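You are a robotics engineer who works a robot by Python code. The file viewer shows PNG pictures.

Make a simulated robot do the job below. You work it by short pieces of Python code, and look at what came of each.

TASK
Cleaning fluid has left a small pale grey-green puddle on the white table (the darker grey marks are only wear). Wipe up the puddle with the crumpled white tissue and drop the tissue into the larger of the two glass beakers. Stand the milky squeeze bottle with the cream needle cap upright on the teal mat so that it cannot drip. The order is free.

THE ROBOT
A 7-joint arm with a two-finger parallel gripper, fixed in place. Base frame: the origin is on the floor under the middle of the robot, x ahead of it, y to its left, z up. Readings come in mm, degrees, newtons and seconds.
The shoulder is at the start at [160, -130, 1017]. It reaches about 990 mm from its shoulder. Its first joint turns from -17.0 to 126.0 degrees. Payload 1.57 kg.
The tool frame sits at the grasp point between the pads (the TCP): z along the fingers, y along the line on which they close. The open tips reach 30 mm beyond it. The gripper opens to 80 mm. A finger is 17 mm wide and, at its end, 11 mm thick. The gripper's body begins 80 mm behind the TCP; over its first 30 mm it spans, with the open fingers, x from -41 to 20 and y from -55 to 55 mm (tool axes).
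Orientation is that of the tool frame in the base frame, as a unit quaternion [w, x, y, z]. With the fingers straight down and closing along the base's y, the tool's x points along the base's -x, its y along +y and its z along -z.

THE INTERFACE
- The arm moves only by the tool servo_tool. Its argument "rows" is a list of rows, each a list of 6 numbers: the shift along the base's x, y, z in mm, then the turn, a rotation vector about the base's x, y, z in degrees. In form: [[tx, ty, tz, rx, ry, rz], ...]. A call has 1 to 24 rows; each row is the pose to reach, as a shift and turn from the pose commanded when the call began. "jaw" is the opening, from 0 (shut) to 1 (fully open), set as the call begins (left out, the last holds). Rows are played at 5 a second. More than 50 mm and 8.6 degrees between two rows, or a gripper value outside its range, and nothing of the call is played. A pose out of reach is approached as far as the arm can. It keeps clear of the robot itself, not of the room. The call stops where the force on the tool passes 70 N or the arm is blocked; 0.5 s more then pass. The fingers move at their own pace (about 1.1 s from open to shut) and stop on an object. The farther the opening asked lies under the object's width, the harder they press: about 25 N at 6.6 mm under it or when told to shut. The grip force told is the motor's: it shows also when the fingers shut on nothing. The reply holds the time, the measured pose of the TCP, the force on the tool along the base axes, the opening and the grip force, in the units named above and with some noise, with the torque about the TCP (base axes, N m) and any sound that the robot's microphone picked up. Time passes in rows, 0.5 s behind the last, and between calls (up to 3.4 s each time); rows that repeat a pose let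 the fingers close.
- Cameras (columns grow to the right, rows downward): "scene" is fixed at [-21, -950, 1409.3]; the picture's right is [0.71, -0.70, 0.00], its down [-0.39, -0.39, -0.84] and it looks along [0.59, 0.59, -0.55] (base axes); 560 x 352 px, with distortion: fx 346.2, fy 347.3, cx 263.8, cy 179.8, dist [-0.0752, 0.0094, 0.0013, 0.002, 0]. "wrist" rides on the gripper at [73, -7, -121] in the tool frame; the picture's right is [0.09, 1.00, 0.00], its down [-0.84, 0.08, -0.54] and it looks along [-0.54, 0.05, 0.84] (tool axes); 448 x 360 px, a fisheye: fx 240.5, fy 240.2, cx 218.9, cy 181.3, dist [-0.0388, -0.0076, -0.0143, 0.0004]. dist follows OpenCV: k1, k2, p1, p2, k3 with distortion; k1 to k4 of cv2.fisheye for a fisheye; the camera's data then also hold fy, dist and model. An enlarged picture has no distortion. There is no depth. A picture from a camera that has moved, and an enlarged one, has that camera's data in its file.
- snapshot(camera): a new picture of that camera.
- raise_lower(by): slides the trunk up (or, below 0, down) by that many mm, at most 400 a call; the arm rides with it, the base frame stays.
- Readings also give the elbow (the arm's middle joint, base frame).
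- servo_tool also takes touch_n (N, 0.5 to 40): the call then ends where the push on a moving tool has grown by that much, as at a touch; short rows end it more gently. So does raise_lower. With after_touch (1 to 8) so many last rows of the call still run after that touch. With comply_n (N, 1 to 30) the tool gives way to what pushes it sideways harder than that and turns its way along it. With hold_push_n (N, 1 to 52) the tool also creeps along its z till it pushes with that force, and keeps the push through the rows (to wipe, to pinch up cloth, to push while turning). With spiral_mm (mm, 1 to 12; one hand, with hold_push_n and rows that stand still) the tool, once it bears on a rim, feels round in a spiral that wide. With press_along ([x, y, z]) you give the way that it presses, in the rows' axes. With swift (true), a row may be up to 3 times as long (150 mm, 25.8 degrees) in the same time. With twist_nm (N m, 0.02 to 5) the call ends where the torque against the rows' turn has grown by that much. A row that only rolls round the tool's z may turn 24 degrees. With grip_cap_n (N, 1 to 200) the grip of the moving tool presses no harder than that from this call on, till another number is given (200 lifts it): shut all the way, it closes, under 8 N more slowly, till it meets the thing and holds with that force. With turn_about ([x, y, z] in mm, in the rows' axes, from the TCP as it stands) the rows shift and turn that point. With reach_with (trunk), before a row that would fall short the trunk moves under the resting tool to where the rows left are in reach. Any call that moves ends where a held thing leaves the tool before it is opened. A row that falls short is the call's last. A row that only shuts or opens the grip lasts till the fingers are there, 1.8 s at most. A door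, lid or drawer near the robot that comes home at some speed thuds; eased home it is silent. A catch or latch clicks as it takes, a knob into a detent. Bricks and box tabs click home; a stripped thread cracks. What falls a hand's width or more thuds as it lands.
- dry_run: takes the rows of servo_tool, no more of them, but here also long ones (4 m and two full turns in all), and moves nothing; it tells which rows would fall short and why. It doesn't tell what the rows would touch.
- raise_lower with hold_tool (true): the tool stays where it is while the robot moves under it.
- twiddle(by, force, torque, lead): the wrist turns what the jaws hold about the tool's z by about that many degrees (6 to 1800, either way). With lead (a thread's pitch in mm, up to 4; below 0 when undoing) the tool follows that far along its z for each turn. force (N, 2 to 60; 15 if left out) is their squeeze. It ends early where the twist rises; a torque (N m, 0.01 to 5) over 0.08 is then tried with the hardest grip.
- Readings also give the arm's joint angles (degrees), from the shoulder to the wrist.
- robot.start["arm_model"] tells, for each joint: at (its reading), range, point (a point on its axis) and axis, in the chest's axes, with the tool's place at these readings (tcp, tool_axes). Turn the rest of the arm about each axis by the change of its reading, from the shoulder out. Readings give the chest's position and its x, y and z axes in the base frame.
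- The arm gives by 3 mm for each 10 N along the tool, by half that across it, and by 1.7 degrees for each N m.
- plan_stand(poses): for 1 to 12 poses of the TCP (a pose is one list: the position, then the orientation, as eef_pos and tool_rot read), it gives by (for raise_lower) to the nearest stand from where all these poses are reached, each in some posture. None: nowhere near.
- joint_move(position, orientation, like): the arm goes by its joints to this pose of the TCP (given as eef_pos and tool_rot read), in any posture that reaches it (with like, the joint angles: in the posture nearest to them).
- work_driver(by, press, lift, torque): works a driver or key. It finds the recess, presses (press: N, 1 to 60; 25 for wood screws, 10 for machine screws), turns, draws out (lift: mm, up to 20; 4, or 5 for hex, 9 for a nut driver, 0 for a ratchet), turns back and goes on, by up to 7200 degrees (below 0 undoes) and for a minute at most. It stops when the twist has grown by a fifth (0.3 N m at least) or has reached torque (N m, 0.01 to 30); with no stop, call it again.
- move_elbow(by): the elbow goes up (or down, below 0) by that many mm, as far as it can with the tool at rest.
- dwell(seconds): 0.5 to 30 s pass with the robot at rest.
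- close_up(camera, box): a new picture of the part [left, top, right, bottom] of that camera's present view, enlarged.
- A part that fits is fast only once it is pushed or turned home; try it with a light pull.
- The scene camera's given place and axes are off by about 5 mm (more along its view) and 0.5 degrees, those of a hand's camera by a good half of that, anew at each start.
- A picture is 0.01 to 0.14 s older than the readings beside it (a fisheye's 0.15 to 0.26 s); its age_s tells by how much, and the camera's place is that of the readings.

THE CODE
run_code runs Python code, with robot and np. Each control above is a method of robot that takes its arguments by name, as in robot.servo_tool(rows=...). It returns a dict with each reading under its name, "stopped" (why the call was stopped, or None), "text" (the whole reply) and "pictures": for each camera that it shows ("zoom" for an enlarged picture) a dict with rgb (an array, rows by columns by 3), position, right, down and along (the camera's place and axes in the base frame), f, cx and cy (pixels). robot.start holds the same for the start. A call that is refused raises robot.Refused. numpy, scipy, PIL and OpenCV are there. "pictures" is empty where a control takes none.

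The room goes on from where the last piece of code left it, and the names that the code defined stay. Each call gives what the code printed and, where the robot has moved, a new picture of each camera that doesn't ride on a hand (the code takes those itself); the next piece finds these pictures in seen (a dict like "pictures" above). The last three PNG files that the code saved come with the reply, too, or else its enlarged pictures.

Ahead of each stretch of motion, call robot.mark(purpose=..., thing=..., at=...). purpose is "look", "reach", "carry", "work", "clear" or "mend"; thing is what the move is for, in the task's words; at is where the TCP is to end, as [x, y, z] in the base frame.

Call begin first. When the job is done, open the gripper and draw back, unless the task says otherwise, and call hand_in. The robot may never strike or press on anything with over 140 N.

Request:
begin()

```text
The code runs in /workdir/runs/start0.
clock: 0.0
eef_pos: [709.5, -34.6, 1169.9]
tool_rot: [0.0, 0.0, 1.0, 0.0]
ft_force: [0.8, -0.6, 0.6]
torque: [0.01, 0.03, 0.02]
grip_width: 80.3
gripper_force: 0.0
joint angles: [-8.4, 23.8, 2.1, 68.2, -0.9, 87.9, 10.4]
elbow: [353.1, -97.9, 1370.9]
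trunk travel left (down, up): [-592.0, 198.0]
chest position: [160.7, -0.6, 1015.5]
chest axes: [[1.0, 0.0002, -0.0005], [-0.0002, 1.0, -0.0003], [0.0005, 0.0003, 1.0]]
at 0 s; pictures: scene
```

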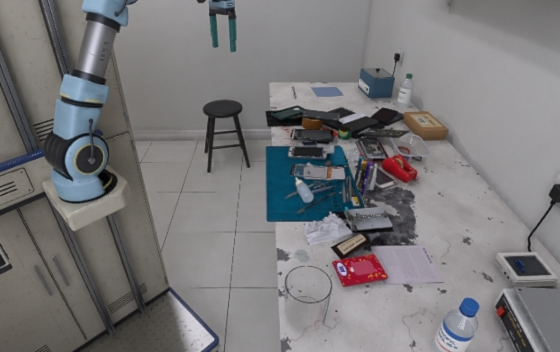

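```python
from PIL import Image
import cv2
print(robot.start.keys())
print(robot.start['text'])
print(robot.start['arm_model'])
p=robot.start['pictures']
for k in p:
    print(k,{a:b for a,b in p[k].items() if a!='rgb'})
def save(pic,name,s=1):
    im=Image.fromarray(pic['rgb'])
    if s!=1: im=im.resize((int(im.width*s),int(im.height*s)),Image.LANCZOS)
    im.save(name)
sc=robot.snapshot(camera='scene')['pictures']['scene']
save(sc,'s.png',2.5)
w=robot.snapshot(camera='wrist')['pictures']['wrist']
print({a:b for a,b in w.items() if a!='rgb'})
save(w,'w.png',2)
z=robot.close_up(camera='scene',box=[250,130,450,255])['pictures']['zoom']
print({a:b for a,b in z.items() if a!='rgb'},z['rgb'].shape)
save(z,'z.png',2)
```

```text
dict_keys(['stopped', 'text', 'clock', 'eef_pos', 'tool_rot', 'ft_force', 'torque', 'grip_width', 'gripper_force', 'joint angles', 'elbow', 'trunk travel left (down, up)', 'chest position', 'chest axes', 'pictures', 'arm_model'])
clock: 0.0
eef_pos: [709.5, -34.6, 1169.9]
tool_rot: [0.0, 0.0, 1.0, 0.0]
ft_force: [0.8, -0.6, 0.6]
torque: [0.01, 0.03, 0.02]
grip_width: 80.3
gripper_force: 0.0
joint angles: [-8.4, 23.8, 2.1, 68.2, -0.9, 87.9, 10.4]
elbow: [353.1, -97.9, 1370.9]
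trunk travel left (down, up): [-592.0, 198.0]
chest position: [160.7, -0.6, 1015.5]
chest axes: [[1.0, 0.0002, -0.0005], [-0.0002, 1.0, -0.0003], [0.0005, 0.0003, 1.0]]
{'at': [-8.42, 23.82, 2.13, 68.24, -0.87, 87.94, 10.39], 'range': [[-15.0, 124.0], [-18.0, 155.0], [-147.0, 147.0], [2.0, 147.0], [-164.0, 164.0], [-115.0, 115.0], [-172.0, 172.0]], 'point': [[-0.5, -130.3, -99.6], [-0.6, -130.3, 0.4], [47.7, -123.2, 111.0], [195.3, -99.9, 353.3], [309.1, -79.6, 388.3], [547.9, -35.8, 379.7], [547.9, -35.8, 309.7]], 'axis': [[0.0005, 0.0003, -1.0], [-0.1464, 0.9892, 0.0002], [0.3991, 0.0589, 0.915], [-0.1798, 0.9836, 0.0152], [0.983, 0.1803, -0.0352], [-0.1804, 0.9836, -0.0001], [0.0007, 0.0001, -1.0]], 'slides': [False, False, False, False, False, False, False], 'tcp': [548.0, -35.8, 154.7], 'tool_axes': [[-1.0, 0.0, -0.0007], [0.0, 1.0, 0.0001], [0.0007, 0.0001, -1.0]]}
scene {'position': array([ -21. , -950. , 1409.3]), 'right': array([ 0.7124, -0.7018,  0.    ]), 'down': array([-0.3859, -0.3917, -0.8353]), 'along': array([ 0.5862,  0.595 , -0.5499]), 'f': 346.2, 'cx': 263.8, 'cy': 179.8, 'fy': 347.3, 'dist': array([-0.0752,  0.0094,  0.0013,  0.002 ,  0.    ]), 'model': 'radial', 'age_s': 0.089}
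wrist {'position': array([ 636.8,  -41. , 1289.5]), 'right': array([-9.170e-02,  9.958e-01, -6.000e-04]), 'down': array([0.8382, 0.0775, 0.5398]), 'along': array([ 0.5376,  0.049 , -0.8418]), 'f': 240.5, 'cx': 218.9, 'cy': 181.3, 'fy': 240.2, 'dist': array([-0.0388, -0.0076, -0.0143,  0.0004]), 'model': 'fisheye', 'age_s': 0.209}
{'position': array([ 636.8,  -41. , 1289.5]), 'right': array([-9.170e-02,  9.958e-01, -6.000e-04]), 'down': array([0.8382, 0.0775, 0.5398]), 'along': array([ 0.5376,  0.049 , -0.8418]), 'f': 240.5, 'cx': 218.9, 'cy': 181.3, 'fy': 240.2, 'dist': array([-0.0388, -0.0076, -0.0143,  0.0004]), 'model': 'fisheye', 'age_s': 0.209}
{'position': array([ -21. , -950. , 1409.3]), 'right': array([ 0.7124, -0.7018,  0.    ]), 'down': array([-0.3859, -0.3917, -0.8353]), 'along': array([ 0.5862,  0.595 , -0.5499]), 'f': 949.7, 'cx': 38.0, 'cy': 139.7, 'age_s': 0.089} (350, 560, 3)
at 0 s; pictures: s.png, w.png, z.png
```

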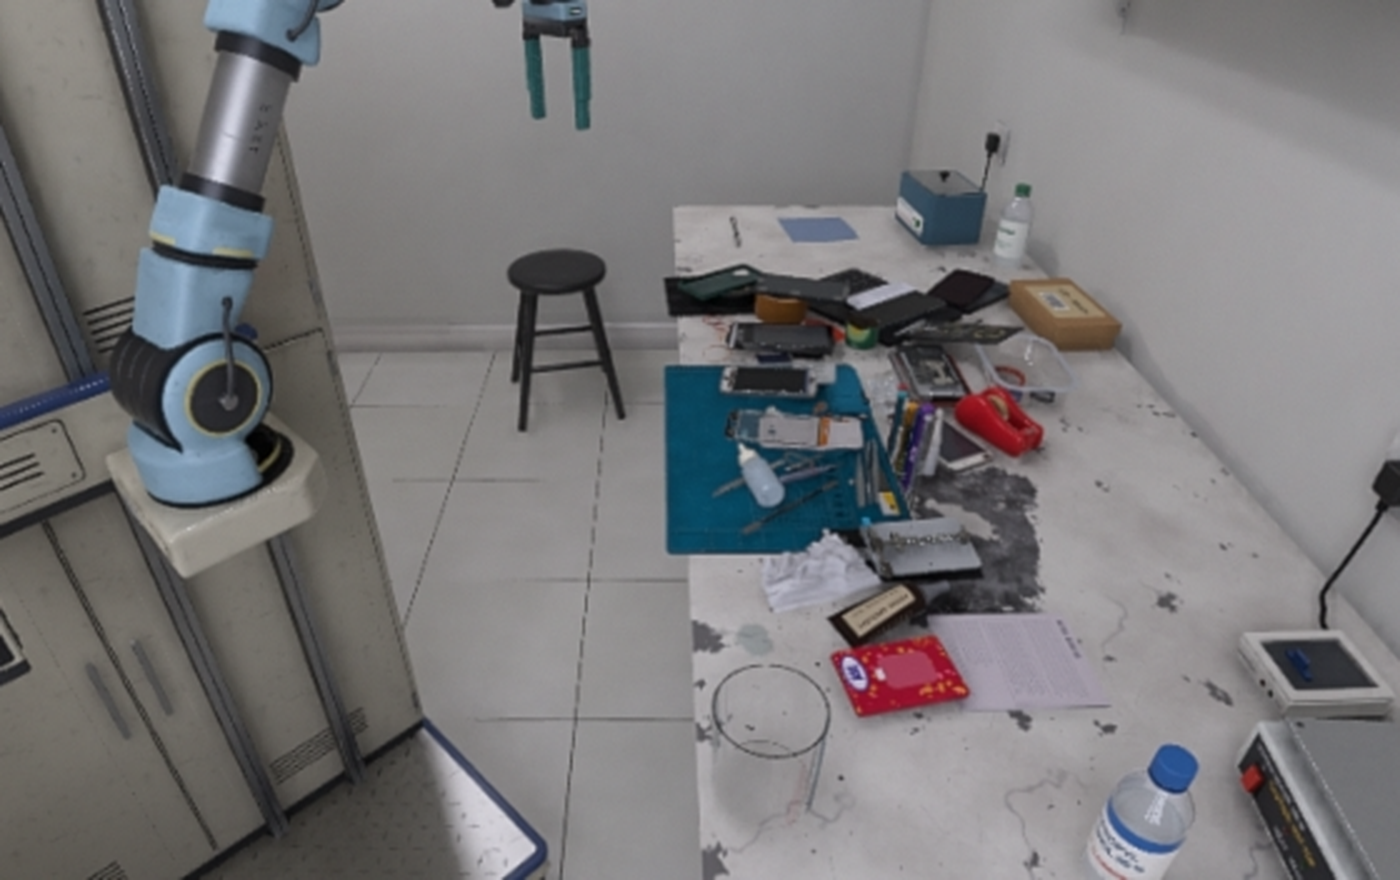

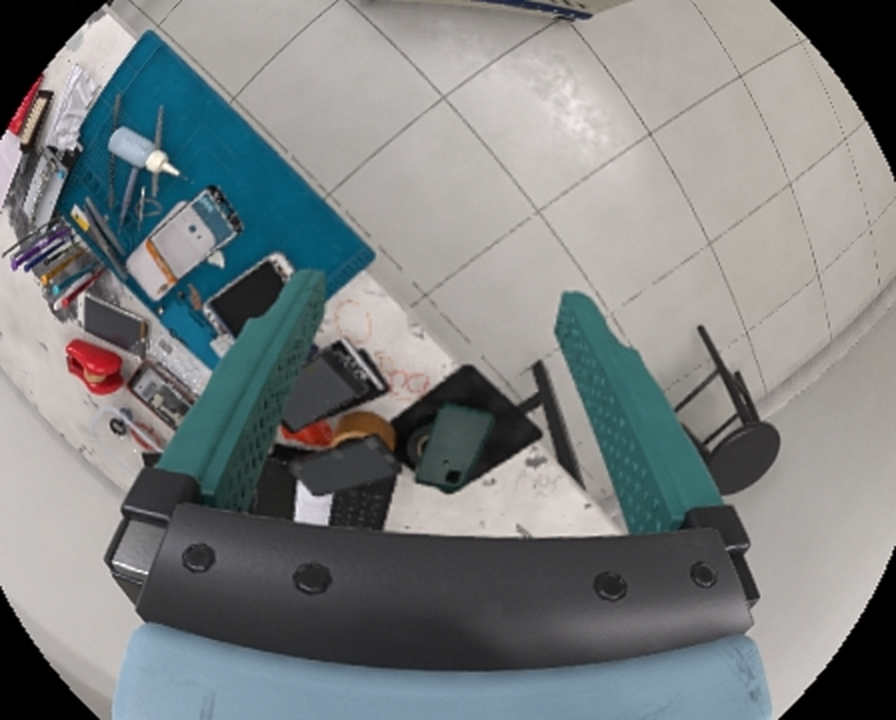

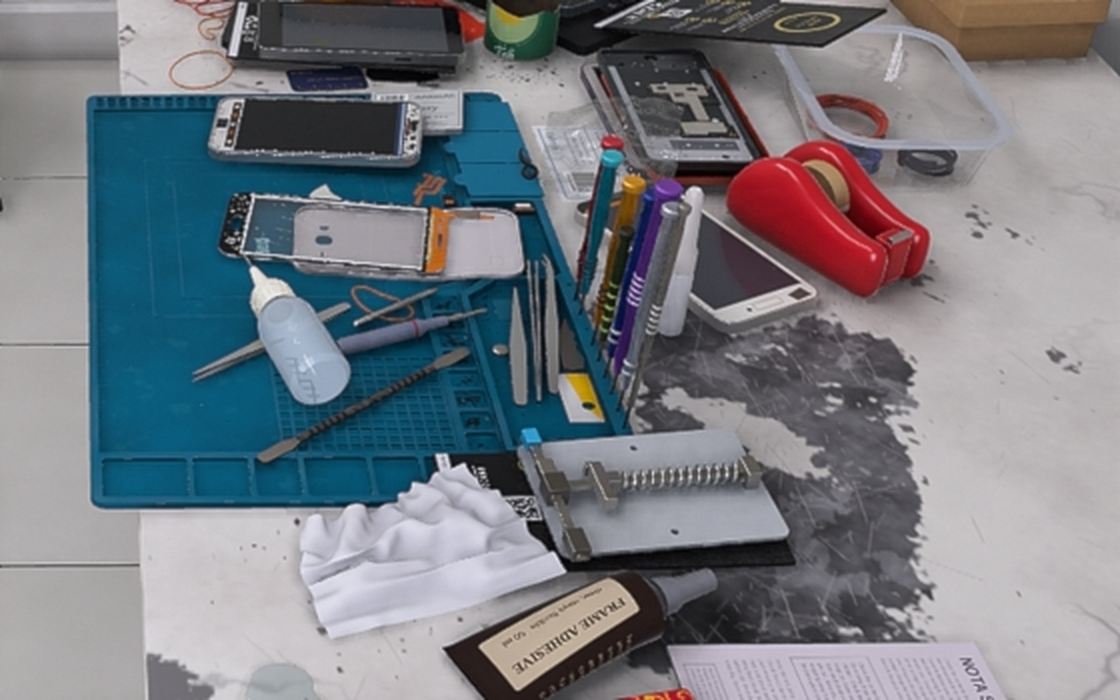

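```python
def zoom(cam,box,name,s=2):
    z=robot.close_up(camera=cam,box=box)['pictures']['zoom']
    save(z,name,s); return z
z1=zoom('scene',[260,215,440,352],'z1.png')
z2=zoom('scene',[265,160,345,215],'z2.png')
z3=zoom('scene',[280,205,380,270],'z3.png')
for z in (z1,z2,z3): print({a:b for a,b in z.items() if a!='rgb'},z['rgb'].shape)
```

```text
{'position': array([ -21. , -950. , 1409.3]), 'right': array([ 0.7124, -0.7018,  0.    ]), 'down': array([-0.3859, -0.3917, -0.8353]), 'along': array([ 0.5862,  0.595 , -0.5499]), 'f': 850.5, 'cx': 61.2, 'cy': -86.3, 'age_s': 0.089} (350, 560, 3)
{'position': array([ -21. , -950. , 1409.3]), 'right': array([ 0.7124, -0.7018,  0.    ]), 'down': array([-0.3859, -0.3917, -0.8353]), 'along': array([ 0.5862,  0.595 , -0.5499]), 'f': 2201.3, 'cx': 17.2, 'cy': 126.1, 'age_s': 0.089} (350, 560, 3)
{'position': array([ -21. , -950. , 1409.3]), 'right': array([ 0.7124, -0.7018,  0.    ]), 'down': array([-0.3859, -0.3917, -0.8353]), 'along': array([ 0.5862,  0.595 , -0.5499]), 'f': 1843.0, 'cx': -75.9, 'cy': -133.8, 'age_s': 0.089} (350, 560, 3)
at 0 s; pictures: z1.png, z2.png, z3.png
```

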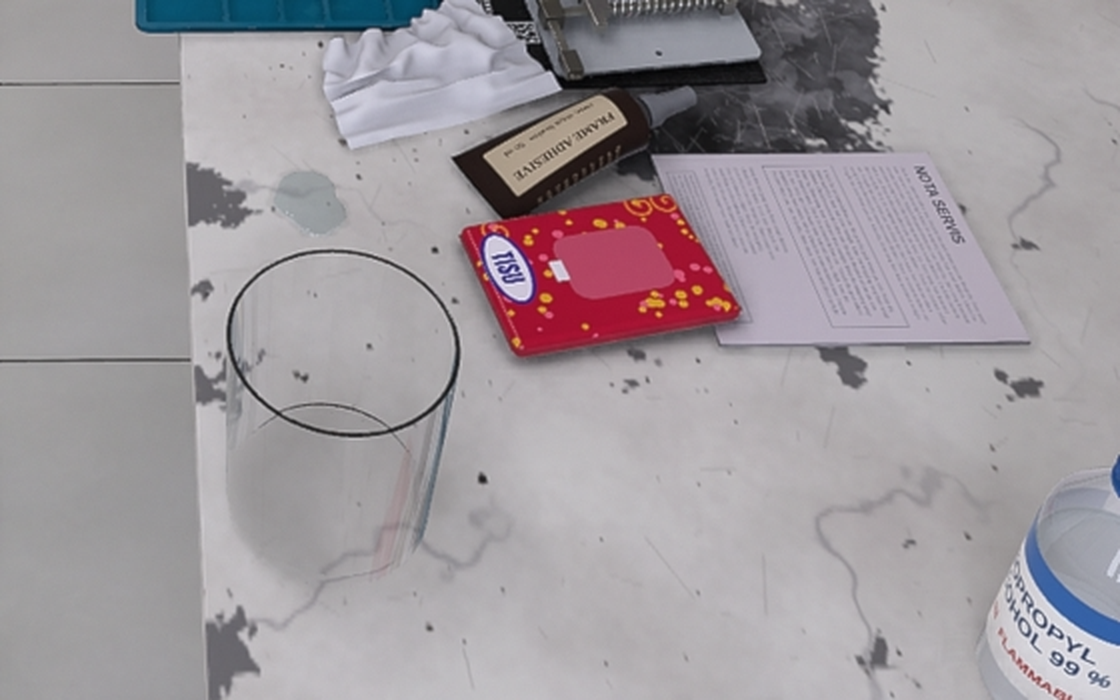

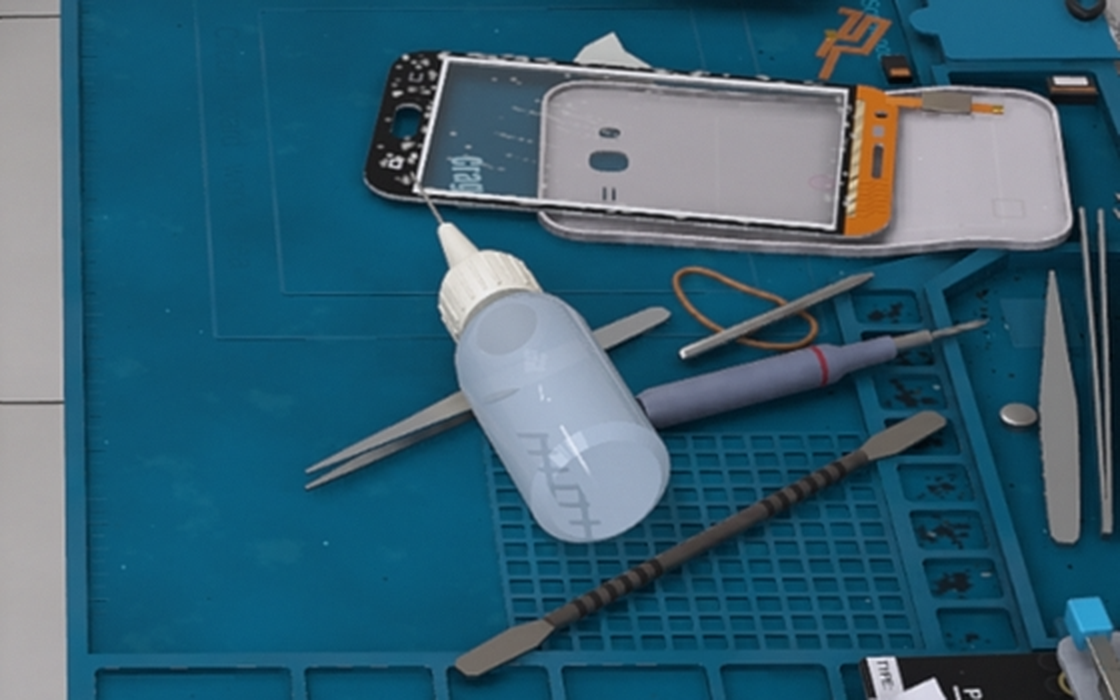

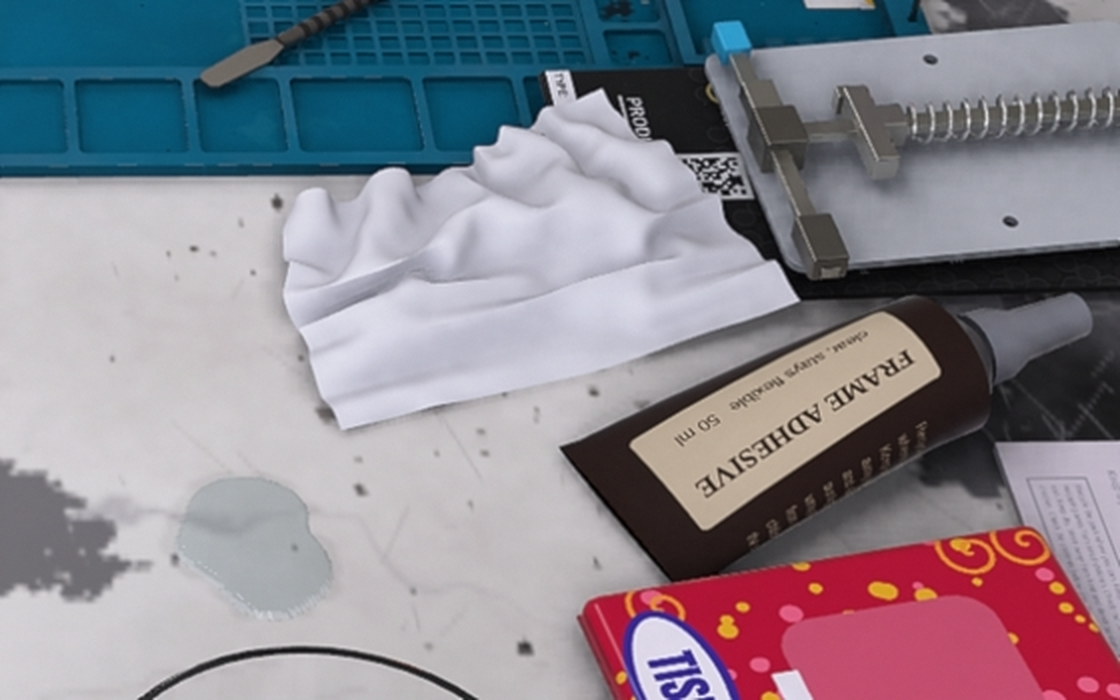

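```python
z4=zoom('scene',[260,60,460,185],'z4.png')
z5=zoom('scene',[380,180,560,352],'z5.png')
z6=zoom('wrist',[10,10,150,150],'z6.png')
for z in (z4,z5,z6): print({a:b for a,b in z.items() if a!='rgb'},z['rgb'].shape)
```

```text
{'position': array([ -21. , -950. , 1409.3]), 'right': array([ 0.7124, -0.7018,  0.    ]), 'down': array([-0.3859, -0.3917, -0.8353]), 'along': array([ 0.5862,  0.595 , -0.5499]), 'f': 940.1, 'cx': 10.5, 'cy': 335.7, 'age_s': 0.089} (350, 560, 3)
{'position': array([ -21. , -950. , 1409.3]), 'right': array([ 0.7124, -0.7018,  0.    ]), 'down': array([-0.3859, -0.3917, -0.8353]), 'along': array([ 0.5862,  0.595 , -0.5499]), 'f': 659.5, 'cx': -48.2, 'cy': 0.2, 'age_s': 0.089} (350, 560, 3)
{'position': array([ 636.8,  -41. , 1289.5]), 'right': array([-9.170e-02,  9.958e-01, -6.000e-04]), 'down': array([0.8382, 0.0775, 0.5398]), 'along': array([ 0.5376,  0.049 , -0.8418]), 'f': 223.0, 'cx': 478.0, 'cy': 478.0, 'age_s': 0.209} (448, 448, 3)
at 0 s; pictures: z4.png, z5.png, z6.png
```

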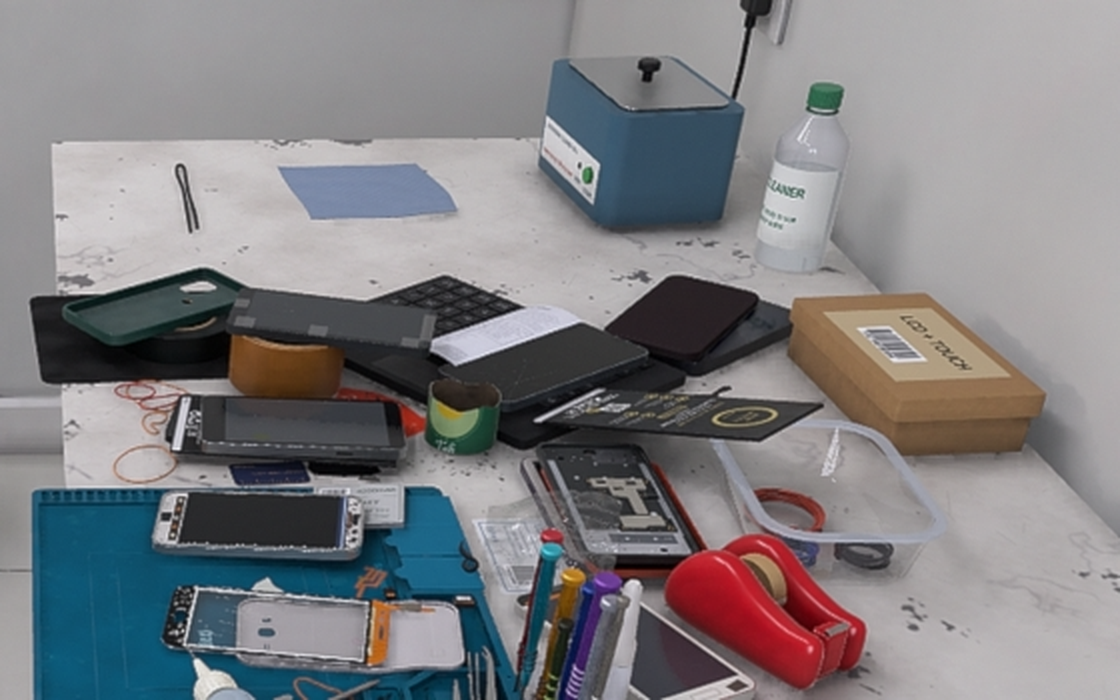

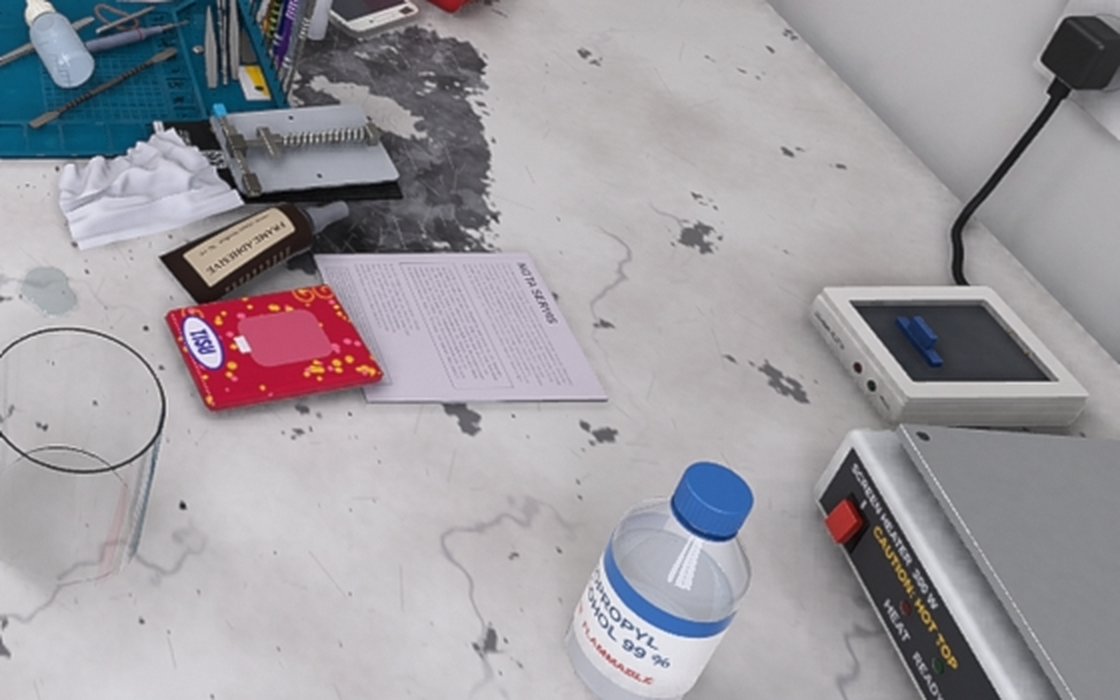

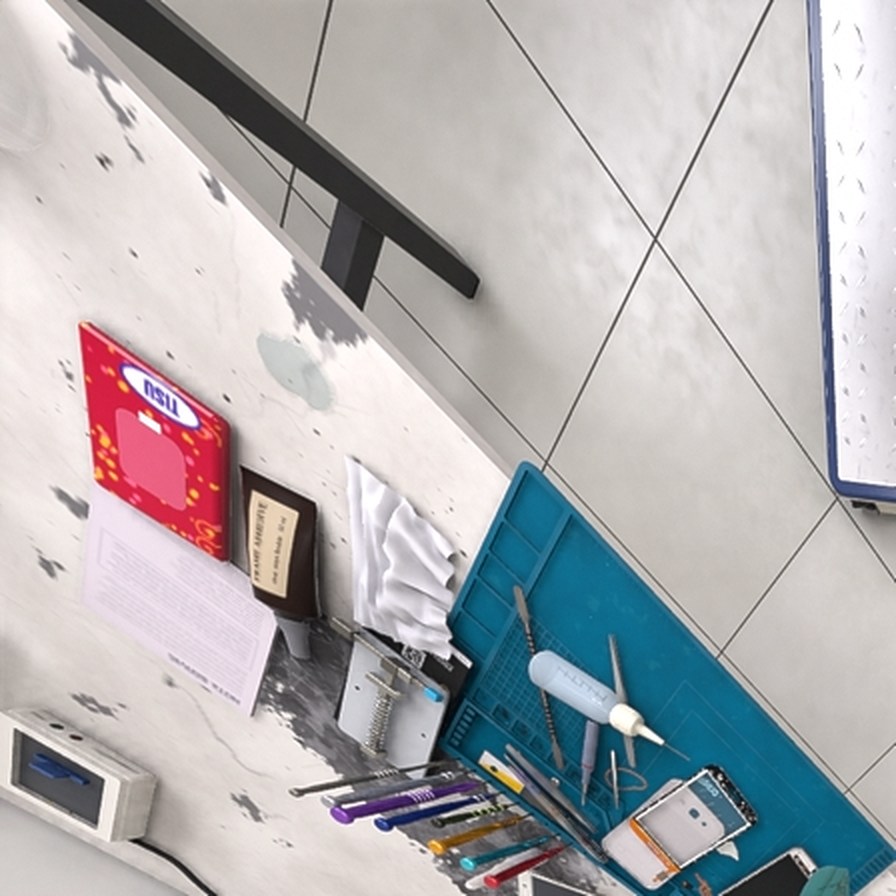

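```python
from scipy.spatial.transform import Rotation as Rot
def ray(pic,u,v,s=2):
    u=(u+0.5)/s-0.5; v=(v+0.5)/s-0.5
    f=pic['f']; fy=pic.get('fy',f)
    K=np.array([[f,0,pic['cx']],[0,fy,pic['cy']],[0,0,1.]])
    if pic.get('model')=='fisheye':
        x,y=cv2.fisheye.undistortPoints(np.array([[[u,v]]],float),K,np.array(pic['dist'],float))[0,0]
    elif pic.get('model')=='radial':
        x,y=cv2.undistortPoints(np.array([[[u,v]]],float),K,np.array(pic['dist'],float))[0,0]
    else:
        x=(u-pic['cx'])/f; y=(v-pic['cy'])/fy
    d=np.array(pic['right'])*x+np.array(pic['down'])*y+np.array(pic['along'])
    return np.array(pic['position'],float),d/np.linalg.norm(d)
def onz(pic,u,v,z,s=2):
    o,d=ray(pic,u,v,s); return o+d*(z-o[2])/d[2]
def tri(*rays):
    A=np.zeros((3,3));b=np.zeros(3)
    for o,d in rays:
        M=np.eye(3)-np.outer(d,d);A+=M;b+=M@o
    p=np.linalg.solve(A,b)
    return p.round(1),[round(float(np.linalg.norm((np.eye(3)-np.outer(d,d))@(p-o))),1) for o,d in rays]
def proj(pic,P,s=2):
    d=np.array(P,float)-pic['position']
    c=np.array([d@pic['right'],d@pic['down'],d@pic['along']])
    f=pic['f']; fy=pic.get('fy',f)
    K=np.array([[f,0,pic['cx']],[0,fy,pic['cy']],[0,0,1.]])
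    if pic.get('model')=='fisheye':
        r=np.hypot(c[0],c[1]);th=np.arctan2(r,c[2]);k=pic['dist']
        td=th*(1+k[0]*th**2+k[1]*th**4+k[2]*th**6+k[3]*th**8)
        uv=np.array([f*td*c[0]/r+pic['cx'],fy*td*c[1]/r+pic['cy']])
    elif pic.get('model')=='radial':
        uv=cv2.projectPoints(c[None],np.zeros(3),np.zeros(3),K,np.array(pic['dist'],float))[0][0,0]
    else: uv=np.array([f*c[0]/c[2]+pic['cx'],fy*c[1]/c[2]+pic['cy']])
    return (uv+0.5)*s-0.5
np.set_printoptions(suppress=True,precision=2)
z0=z
z0=robot.close_up(camera='scene',box=[250,130,450,255])['pictures']['zoom']
print('mat corner',tri(ray(z0,93,504),ray(z6,526,462)))
print('tissue corner',tri(ray(z3,342,429),ray(z6,346,456)))
print('puddle',tri(ray(z3,255,545),ray(z6,295,369)))
print('paper corner',tri(ray(z1,1030,343),ray(z6,82,603)))
print('paper corner2',tri(ray(z1,927,153),ray(z6,253,714)))
print('tweezer tip',tri(ray(z2,306,480),ray(z6,611,634)))
print('tweezer end',tri(ray(z2,668,313),ray(z6,631,766)))
print('spudger end',tri(ray(z2,458,668),ray(z6,517,587)))
print('cap tip',tri(ray(z2,444,226),ray(z6,663,742)))
print('needle tip',tri(ray(z2,418,185),ray(z6,688,758)))
print('tube corner',tri(ray(z3,560,447),ray(z6,318,500)))
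```

```text
mat corner (array([ 525.6, -407.4,  761. ]), [0.1, 0.1])
tissue corner (array([ 536.4, -556.7,  758.7]), [2.0, 2.0])
puddle (array([ 491. , -566.6,  758.2]), [2.2, 2.2])
paper corner (array([ 661.3, -866.3,  759.9]), [3.5, 3.5])
paper corner2 (array([ 746.6, -776.7,  761.2]), [5.6, 5.6])
tweezer tip (array([ 639.1, -373. ,  766. ]), [1.6, 1.6])
tweezer end (array([ 759.1, -389.9,  766.1]), [2.2, 2.2])
spudger end (array([ 610.7, -447.3,  765.5]), [1.3, 1.3])
cap tip (array([ 728.2, -338.5,  783.4]), [2.3, 2.3])
needle tip (array([ 742. , -317.8,  780.6]), [2.1, 2.1])
tube corner (array([ 567.5, -598.5,  759.2]), [3.7, 3.7])
at 0 s; pictures: 011_zoom.png
```

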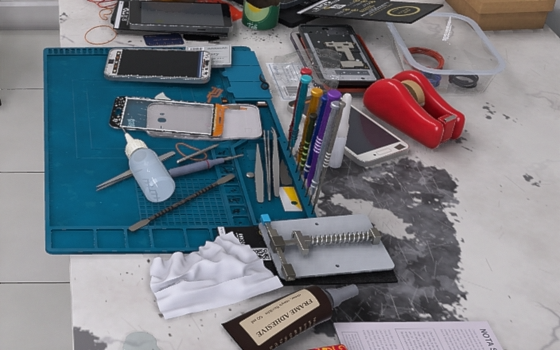

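```python
try:
    z7=zoom('wrist',[30,0,80,40],'z7.png')
    print({a:b for a,b in z7.items() if a!='rgb'},z7['rgb'].shape)
except Exception as e: print(e)
z8=zoom('wrist',[45,45,105,105],'z8.png')
print({a:b for a,b in z8.items() if a!='rgb'},z8['rgb'].shape)
z9=zoom('scene',[240,250,400,352],'z9.png')
print({a:b for a,b in z9.items() if a!='rgb'},z9['rgb'].shape)
```

```text
{'position': array([ 636.8,  -41. , 1289.5]), 'right': array([-0.09,  1.  , -0.  ]), 'down': array([0.84, 0.08, 0.54]), 'along': array([ 0.54,  0.05, -0.84]), 'f': 335.5, 'cx': 719.4, 'cy': 719.4, 'age_s': 0.209} (448, 448, 3)
{'position': array([ 636.8,  -41. , 1289.5]), 'right': array([-0.09,  1.  , -0.  ]), 'down': array([0.84, 0.08, 0.54]), 'along': array([ 0.54,  0.05, -0.84]), 'f': 730.4, 'cx': 844.0, 'cy': 687.8, 'age_s': 0.209} (448, 448, 3)
{'position': array([ -21. , -950. , 1409.3]), 'right': array([ 0.71, -0.7 ,  0.  ]), 'down': array([-0.39, -0.39, -0.84]), 'along': array([ 0.59,  0.59, -0.55]), 'f': 1142.0, 'cx': 89.6, 'cy': -231.7, 'age_s': 0.089} (350, 560, 3)
at 0 s; pictures: z7.png, z8.png, z9.png
```

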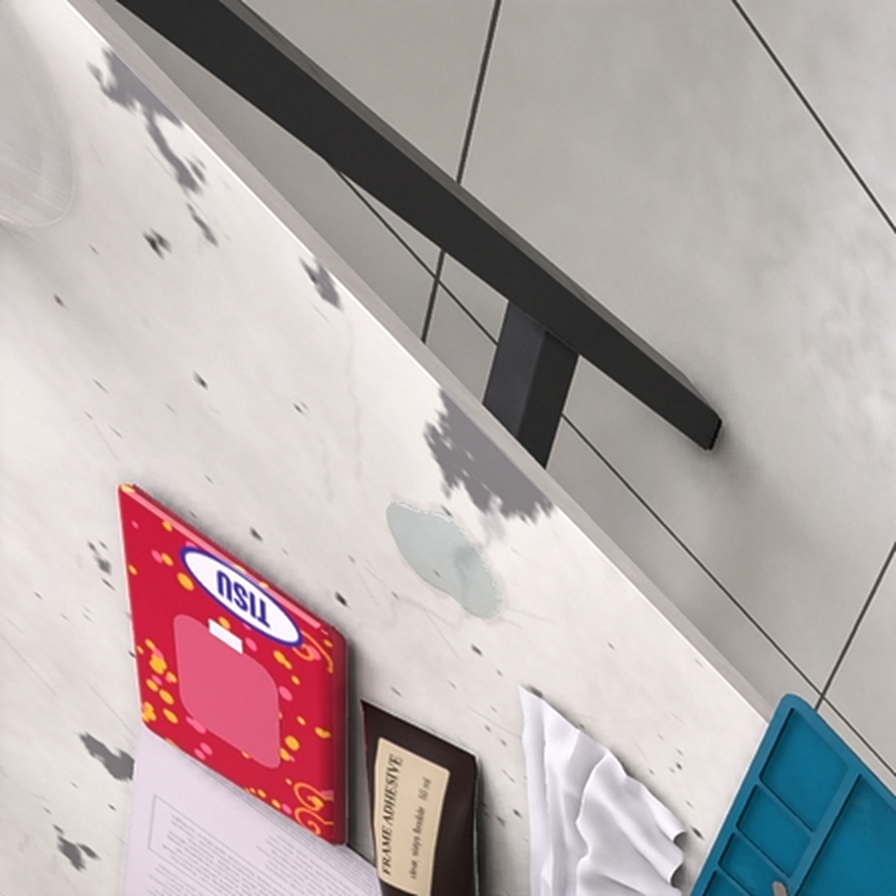

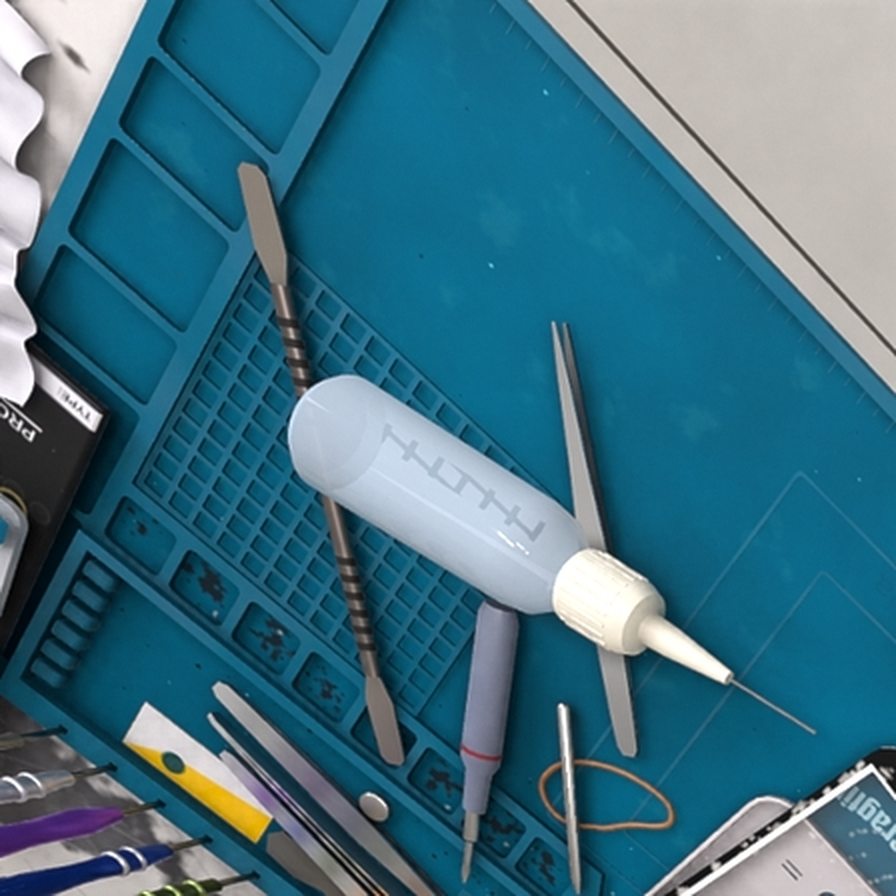

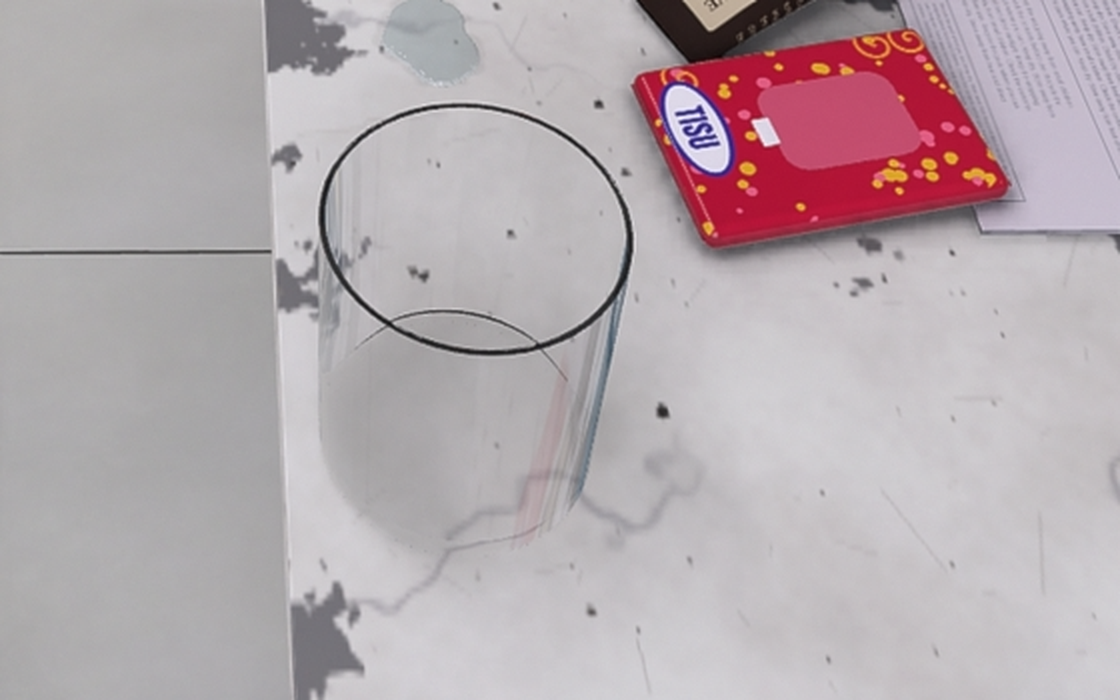

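```python
from scipy.optimize import least_squares
def circfit(P):
    P=np.array(P)[:,:2]
    A=np.c_[2*P,np.ones(len(P))];b=(P**2).sum(1)
    x=np.linalg.lstsq(A,b,rcond=None)[0]; r=np.sqrt(x[2]+x[0]**2+x[1]**2)
    return x[:2].round(1),round(r,1),np.round(np.linalg.norm(P-x[:2],axis=1)-r,1)
base=[(356,347),(400,318),(440,310),(490,317),(540,347),(567,380)]
print(circfit([onz(z9,u,v,763) for u,v in base+[(460,547),(540,527)]]))
print(circfit([onz(z9,u,v,759) for u,v in [(320,440),(340,495),(400,543),(480,555),(540,537),(582,490)]]))
rim=[(322,215),(632,243),(460,104),(495,353),(360,140),(570,141),(600,312),(370,311)]
for zz in (860,880,890,900,910): print(zz,circfit([onz(z9,u,v,zz) for u,v in rim]))
print('cap tip',tri(ray(z2,444,226),ray(z8,731,679)))
print('needle tip',tri(ray(z2,418,185),ray(z8,815,732)))
print('base',tri(ray(z2,597,486),ray(z8,335,432)))
print('tw tip',tri(ray(z2,306,471),ray(z8,554,322)),tri(ray(z2,306,488),ray(z8,566,323)))
print('tw end',tri(ray(z2,668,313),ray(z8,628,756)))
print('spudger',tri(ray(z2,458,668),ray(z8,248,164)),tri(ray(z2,943,416),ray(z8,394,765)))
print('driver',tri(ray(z2,985,322),ray(z8,465,882)))
def topdown(pic,xr,yr,z,res=1.5):
    xs=np.arange(xr[1],xr[0],-1/res);ys=np.arange(yr[1],yr[0],-1/res)
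    X,Y=np.meshgrid(xs,ys,indexing='ij')
    d=np.stack([X,Y,np.full_like(X,z)],-1)-pic['position']
    c=np.stack([d@pic['right'],d@pic['down'],d@pic['along']],-1)
    f=pic['f']; fy=pic.get('fy',f)
    if pic.get('model')=='fisheye':
        r=np.hypot(c[...,0],c[...,1]);th=np.arctan2(r,c[...,2]);k=pic['dist']
        td=th*(1+k[0]*th**2+k[1]*th**4+k[2]*th**6+k[3]*th**8)
        u=f*td*c[...,0]/r+pic['cx'];v=fy*td*c[...,1]/r+pic['cy']
    else:
        u=f*c[...,0]/c[...,2]+pic['cx'];v=fy*c[...,1]/c[...,2]+pic['cy']
    im=cv2.remap(pic['rgb'],u.astype('f4'),v.astype('f4'),cv2.INTER_CUBIC).copy()
    st=50 if res<3 else 20
    for x in range(int(np.ceil(xr[0]/st)*st),xr[1],st):
        r=int((xr[1]-x)*res);ov=im.copy();cv2.line(ov,(0,r),(im.shape[1],r),(255,255,0),1);im=cv2.addWeighted(ov,.4,im,.6,0);cv2.putText(im,str(x),(2,r-2),0,.45,(255,0,0),1)
    for y in range(int(np.ceil(yr[0]/st)*st),yr[1],st):
        cc=int((yr[1]-y)*res);ov=im.copy();cv2.line(ov,(cc,0),(cc,im.shape[0]),(255,255,0),1);im=cv2.addWeighted(ov,.4,im,.6,0);cv2.putText(im,str(y),(cc+2,12),0,.45,(255,0,0),1)
    return im
za=robot.close_up(camera='scene',box=[230,135,450,352])['pictures']['zoom']
Image.fromarray(topdown(za,(280,950),(-850,-150),761,1.4)).save('t1.png')
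Image.fromarray(topdown(z6,(280,950),(-850,-150),761,1.4)).save('t2.png')
```

```text
(array([ 365.2, -684.9]), np.float64(43.2), array([-1.3,  0.1,  0.9,  1.1, -0.3, -1.2,  0.5,  0.1]))
(array([ 364.5, -685.1]), np.float64(43.8), array([-0.4,  0.4,  0.3, -0.5, -0. ,  0.2]))
860 (array([ 365.1, -684.7]), np.float64(46.2), array([-0.2,  0.3,  0.8,  0.1, -0.5, -0.4, -0.4,  0.4]))
880 (array([ 351. , -694.3]), np.float64(44.5), array([-0.2,  0.3,  0.7,  0.1, -0.5, -0.4, -0.3,  0.4]))
890 (array([ 344. , -699.2]), np.float64(43.7), array([-0.2,  0.3,  0.7,  0.1, -0.5, -0.4, -0.3,  0.3]))
900 (array([ 336.9, -704. ]), np.float64(42.8), array([-0.2,  0.2,  0.7,  0.1, -0.5, -0.4, -0.3,  0.3]))
910 (array([ 329.9, -708.8]), np.float64(42.0), array([-0.2,  0.2,  0.7,  0.1, -0.5, -0.4, -0.3,  0.3]))
cap tip (array([ 729.6, -337.8,  782.7]), [1.9, 1.9])
needle tip (array([ 743.7, -316.7,  779.5]), [1.9, 1.9])
base (array([ 672.3, -437. ,  780.6]), [1.2, 1.2])
tw tip (array([ 639.6, -372.5,  768.3]), [1.5, 1.5]) (array([ 639.7, -372.5,  763. ]), [1.6, 1.6])
tw end (array([ 760.3, -389. ,  765.1]), [2.2, 2.2])
spudger (array([ 610.4, -447.4,  765.6]), [1.4, 1.4]) (array([ 770.6, -467.8,  766.6]), [2.8, 2.8])
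driver (array([ 806.8, -454.2,  771.1]), [2.8, 2.8])
at 0 s; pictures: t1.png, t2.png
```

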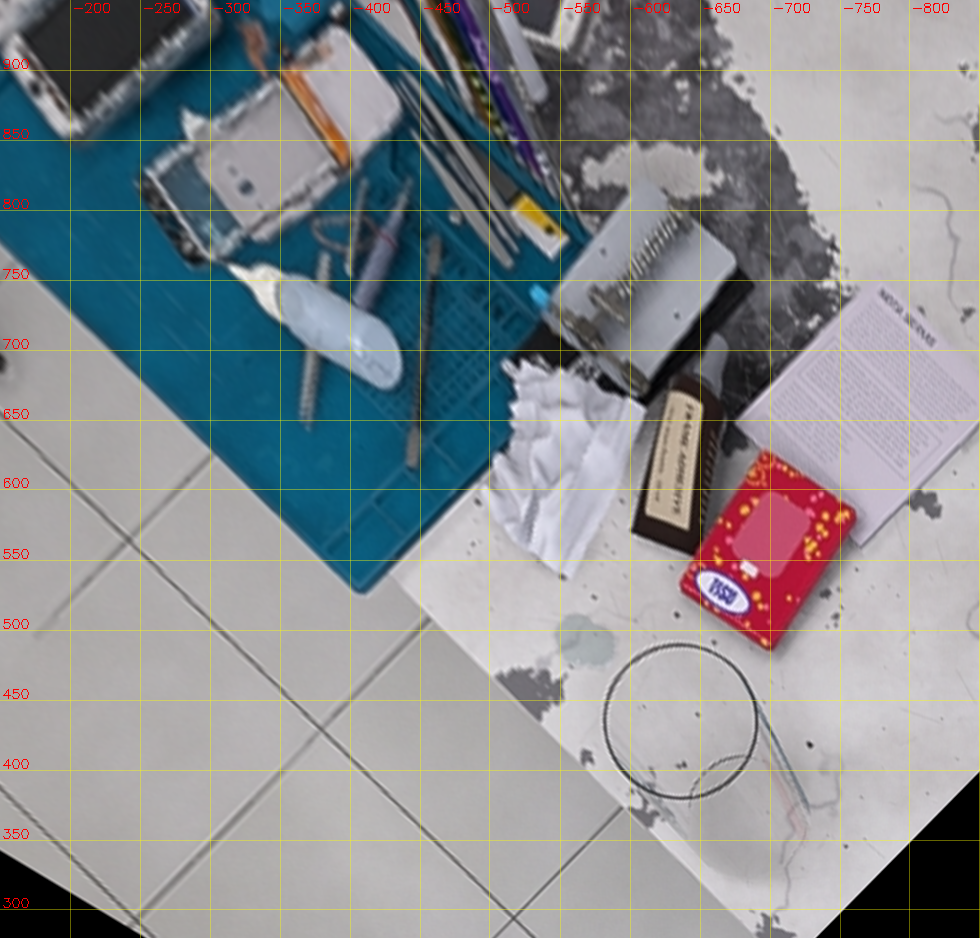

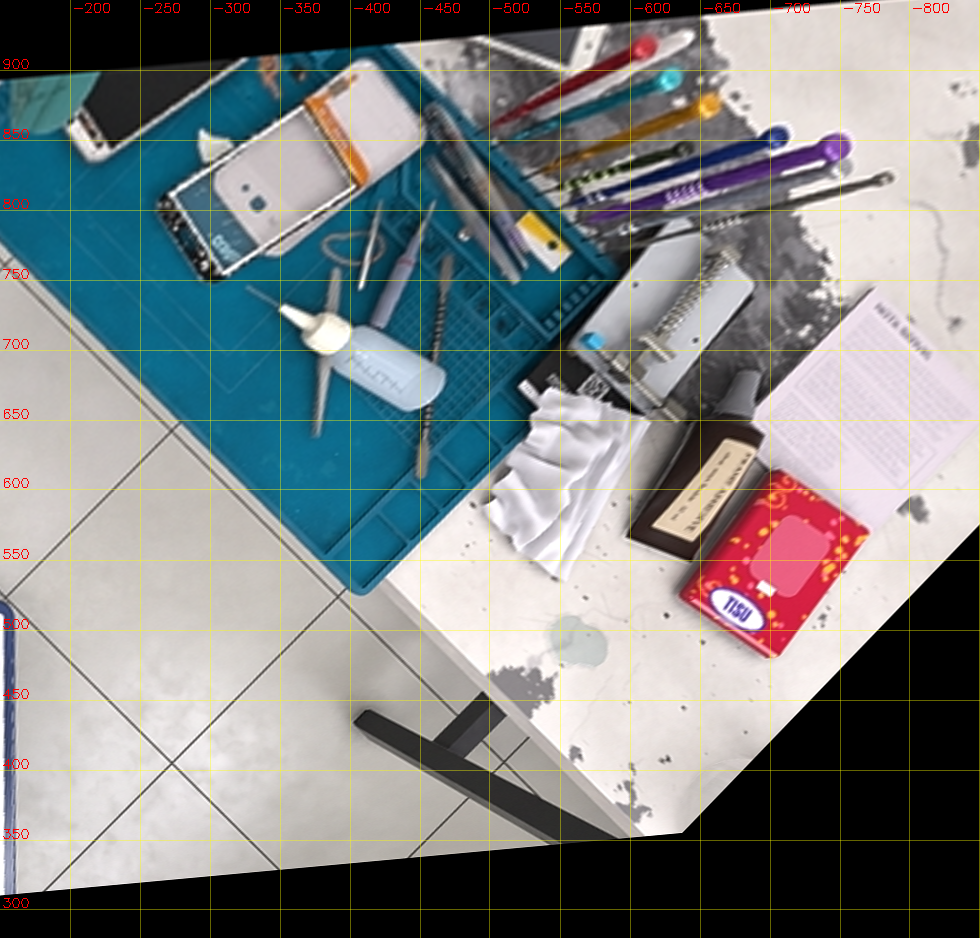

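```python
from scipy.spatial.transform import Slerp
def q2R(q): return Rot.from_quat([q[1],q[2],q[3],q[0]])
def R2q(R): q=R.as_quat(); return [q[3],q[0],q[1],q[2]]
cmd={'p':np.array(robot.start['eef_pos'],float),'R':q2R(robot.start['tool_rot'])}
Z=np.array([0,0,1.])
def frame(zt,xt):
    zt=np.array(zt,float);zt/=np.linalg.norm(zt);xt=np.array(xt,float);xt=xt-zt*(xt@zt);xt/=np.linalg.norm(xt)
    return Rot.from_matrix(np.c_[xt,np.cross(zt,xt),zt])
def lean(a,th):
    t=np.radians(th); return frame(-np.cos(t)*Z-np.sin(t)*a, np.sin(t)*Z-np.cos(t)*a)
def row(p,R): return [float(v) for v in np.r_[np.array(p)-cmd['p'],(R*cmd['R'].inv()).as_rotvec(degrees=True)]]
a=np.array([.5,.866,0]);a/=np.linalg.norm(a)
B0=np.array([672.3,-437,781.])
Rg=lean(a,45);zt=Rg.apply([0,0,1])
Pg=B0+a*31-zt*17
Ppre=Pg-zt*40+Z*45
Rp=lean(a,-45);Pp=np.array([710,-335,763+31])-Rp.apply([0,0,17])
print(Pg,Ppre,Pp)
rows=[row(Ppre,Rg),row(Pg,Rg),row(Pg+Z*60,Rg),row(Pp+Z*40,Rp),row(Pp,Rp),row([605,-545,860],lean(a,0)),row([605,-545,790],lean(a,0)),row([490,-565,790],lean(a,0)),row([365,-685,960],lean(a,0)),row([365,-685,860],lean(a,0))]
r=robot.dry_run(rows=rows);print(r['text'])
print('edge',onz(z0,140,512,759),onz(z0,120,92,759),onz(z0,148,690,759))
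# bottle diameter from silhouettes
def raydist(o,d,P,a):
    n=np.cross(d,a);n/=np.linalg.norm(n);return (P-o)@n
for uv in [(400,396),(550,496),(340,500),(480,593)]: print(raydist(*ray(z8,*uv),B0,a))
for uv in [(465,395),(530,510),(585,325),(655,430)]: print(raydist(*ray(z2,*uv),B0,a))
```

```text
[ 693.81 -399.74  793.02] [ 707.95 -375.25  866.31] [ 703.99 -345.41  806.02]
every row is in reach
edge [ 540.42 -427.67  759.  ] [870.66 -90.37 759.  ] [ 450.7  -518.98  759.  ]
20.391138263643178
19.262483318463318
-14.875677392987305
-16.857594176357
15.008822185988675
15.648436667593815
-19.560109901820265
-19.987489020400506
at 0 s; pictures: scene
```

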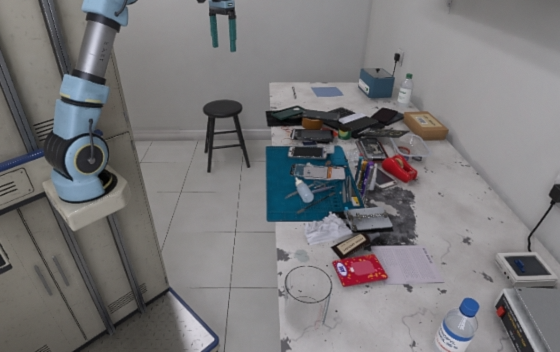

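```python
def path(wps,step=32,astep=6.0,ease=True,blend=0):
    P=[cmd['p']]+[np.array(w[0],float) for w in wps];Rs=[cmd['R']]+[w[1] for w in wps]
    L=[max(np.linalg.norm(P[i+1]-P[i])/step,np.degrees((Rs[i+1]*Rs[i].inv()).magnitude())/astep,1e-3) for i in range(len(wps))]
    S=np.r_[0,np.cumsum(L)]
    if ease:
        n=int(np.ceil(S[-1]+2));v=np.ones(n)
        for i,k in enumerate((1/3,2/3)):
            v[i]=min(v[i],k);v[-1-i]=min(v[-1-i],k)
    else:
        n=int(np.ceil(S[-1]));v=np.ones(n)
    s=np.clip(np.cumsum(v)/v.sum()*S[-1],0,S[-1])
    sl=Slerp(S,Rot.concatenate(Rs));P=np.array(P)
    pts=np.array([[np.interp(t,S,P[:,k]) for k in range(3)] for t in s])
    for _ in range(blend):
        q=np.vstack([cmd['p'],pts]);pts[:-1]=.25*q[:-2]+.5*q[1:-1]+.25*q[2:]
    return [(pts[i],sl(s[i])) for i in range(n)]
def brief(r):
    print({k:(np.round(r[k],3).tolist() if k!='stopped' else r[k]) for k in ('stopped','clock','eef_pos','tool_rot','ft_force','torque','grip_width','gripper_force','joint angles')})
def play(poses,**kw):
    for i in range(0,len(poses),24):
        ch=poses[i:i+24]
        r=robot.servo_tool(rows=[row(*p) for p in ch],**kw)
        if r['stopped']:
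            cmd['p']=np.array(r['eef_pos'],float);cmd['R']=q2R(r['tool_rot']);break
        cmd['p'],cmd['R']=np.array(ch[-1][0],float),ch[-1][1]
    print(r['text']);return r
robot.mark(purpose='reach',thing='milky squeeze bottle',at=[float(v) for v in Pg])
r=play(path([(Ppre,Rg)]),jaw=0.72)
w1=robot.snapshot(camera='wrist')['pictures']['wrist'];save(w1,'w.png',2)
z10=zoom('wrist',[129,90,309,270],'z10.png')
z11=zoom('scene',[265,130,375,215],'z11.png')
```

```text
clock: 3.9
eef_pos: [706.7, -374.9, 864.7]
tool_rot: [-0.33, -0.463, 0.799, -0.193]
ft_force: [0.6, -0.3, 0.4]
torque: [0.03, -0.01, 0.03]
grip_width: 58.2
gripper_force: 0.0
joint angles: [8.1, 52.1, -2.6, 79.6, -42.0, 72.2, -47.9]
elbow: [500.6, -178.5, 1232.9]
joints allow a turn about the tool's z of: [240.0, -130.0]
trunk travel left (down, up): [-592.0, 198.0]
chest position: [160.8, -0.9, 1015.4]
chest axes: [[1.0, 0.0, -0.0007], [0.0, 1.0, 0.0], [0.0007, 0.0, 1.0]]
at 4 s; pictures: scene, w.png, z10.png, z11.png
```

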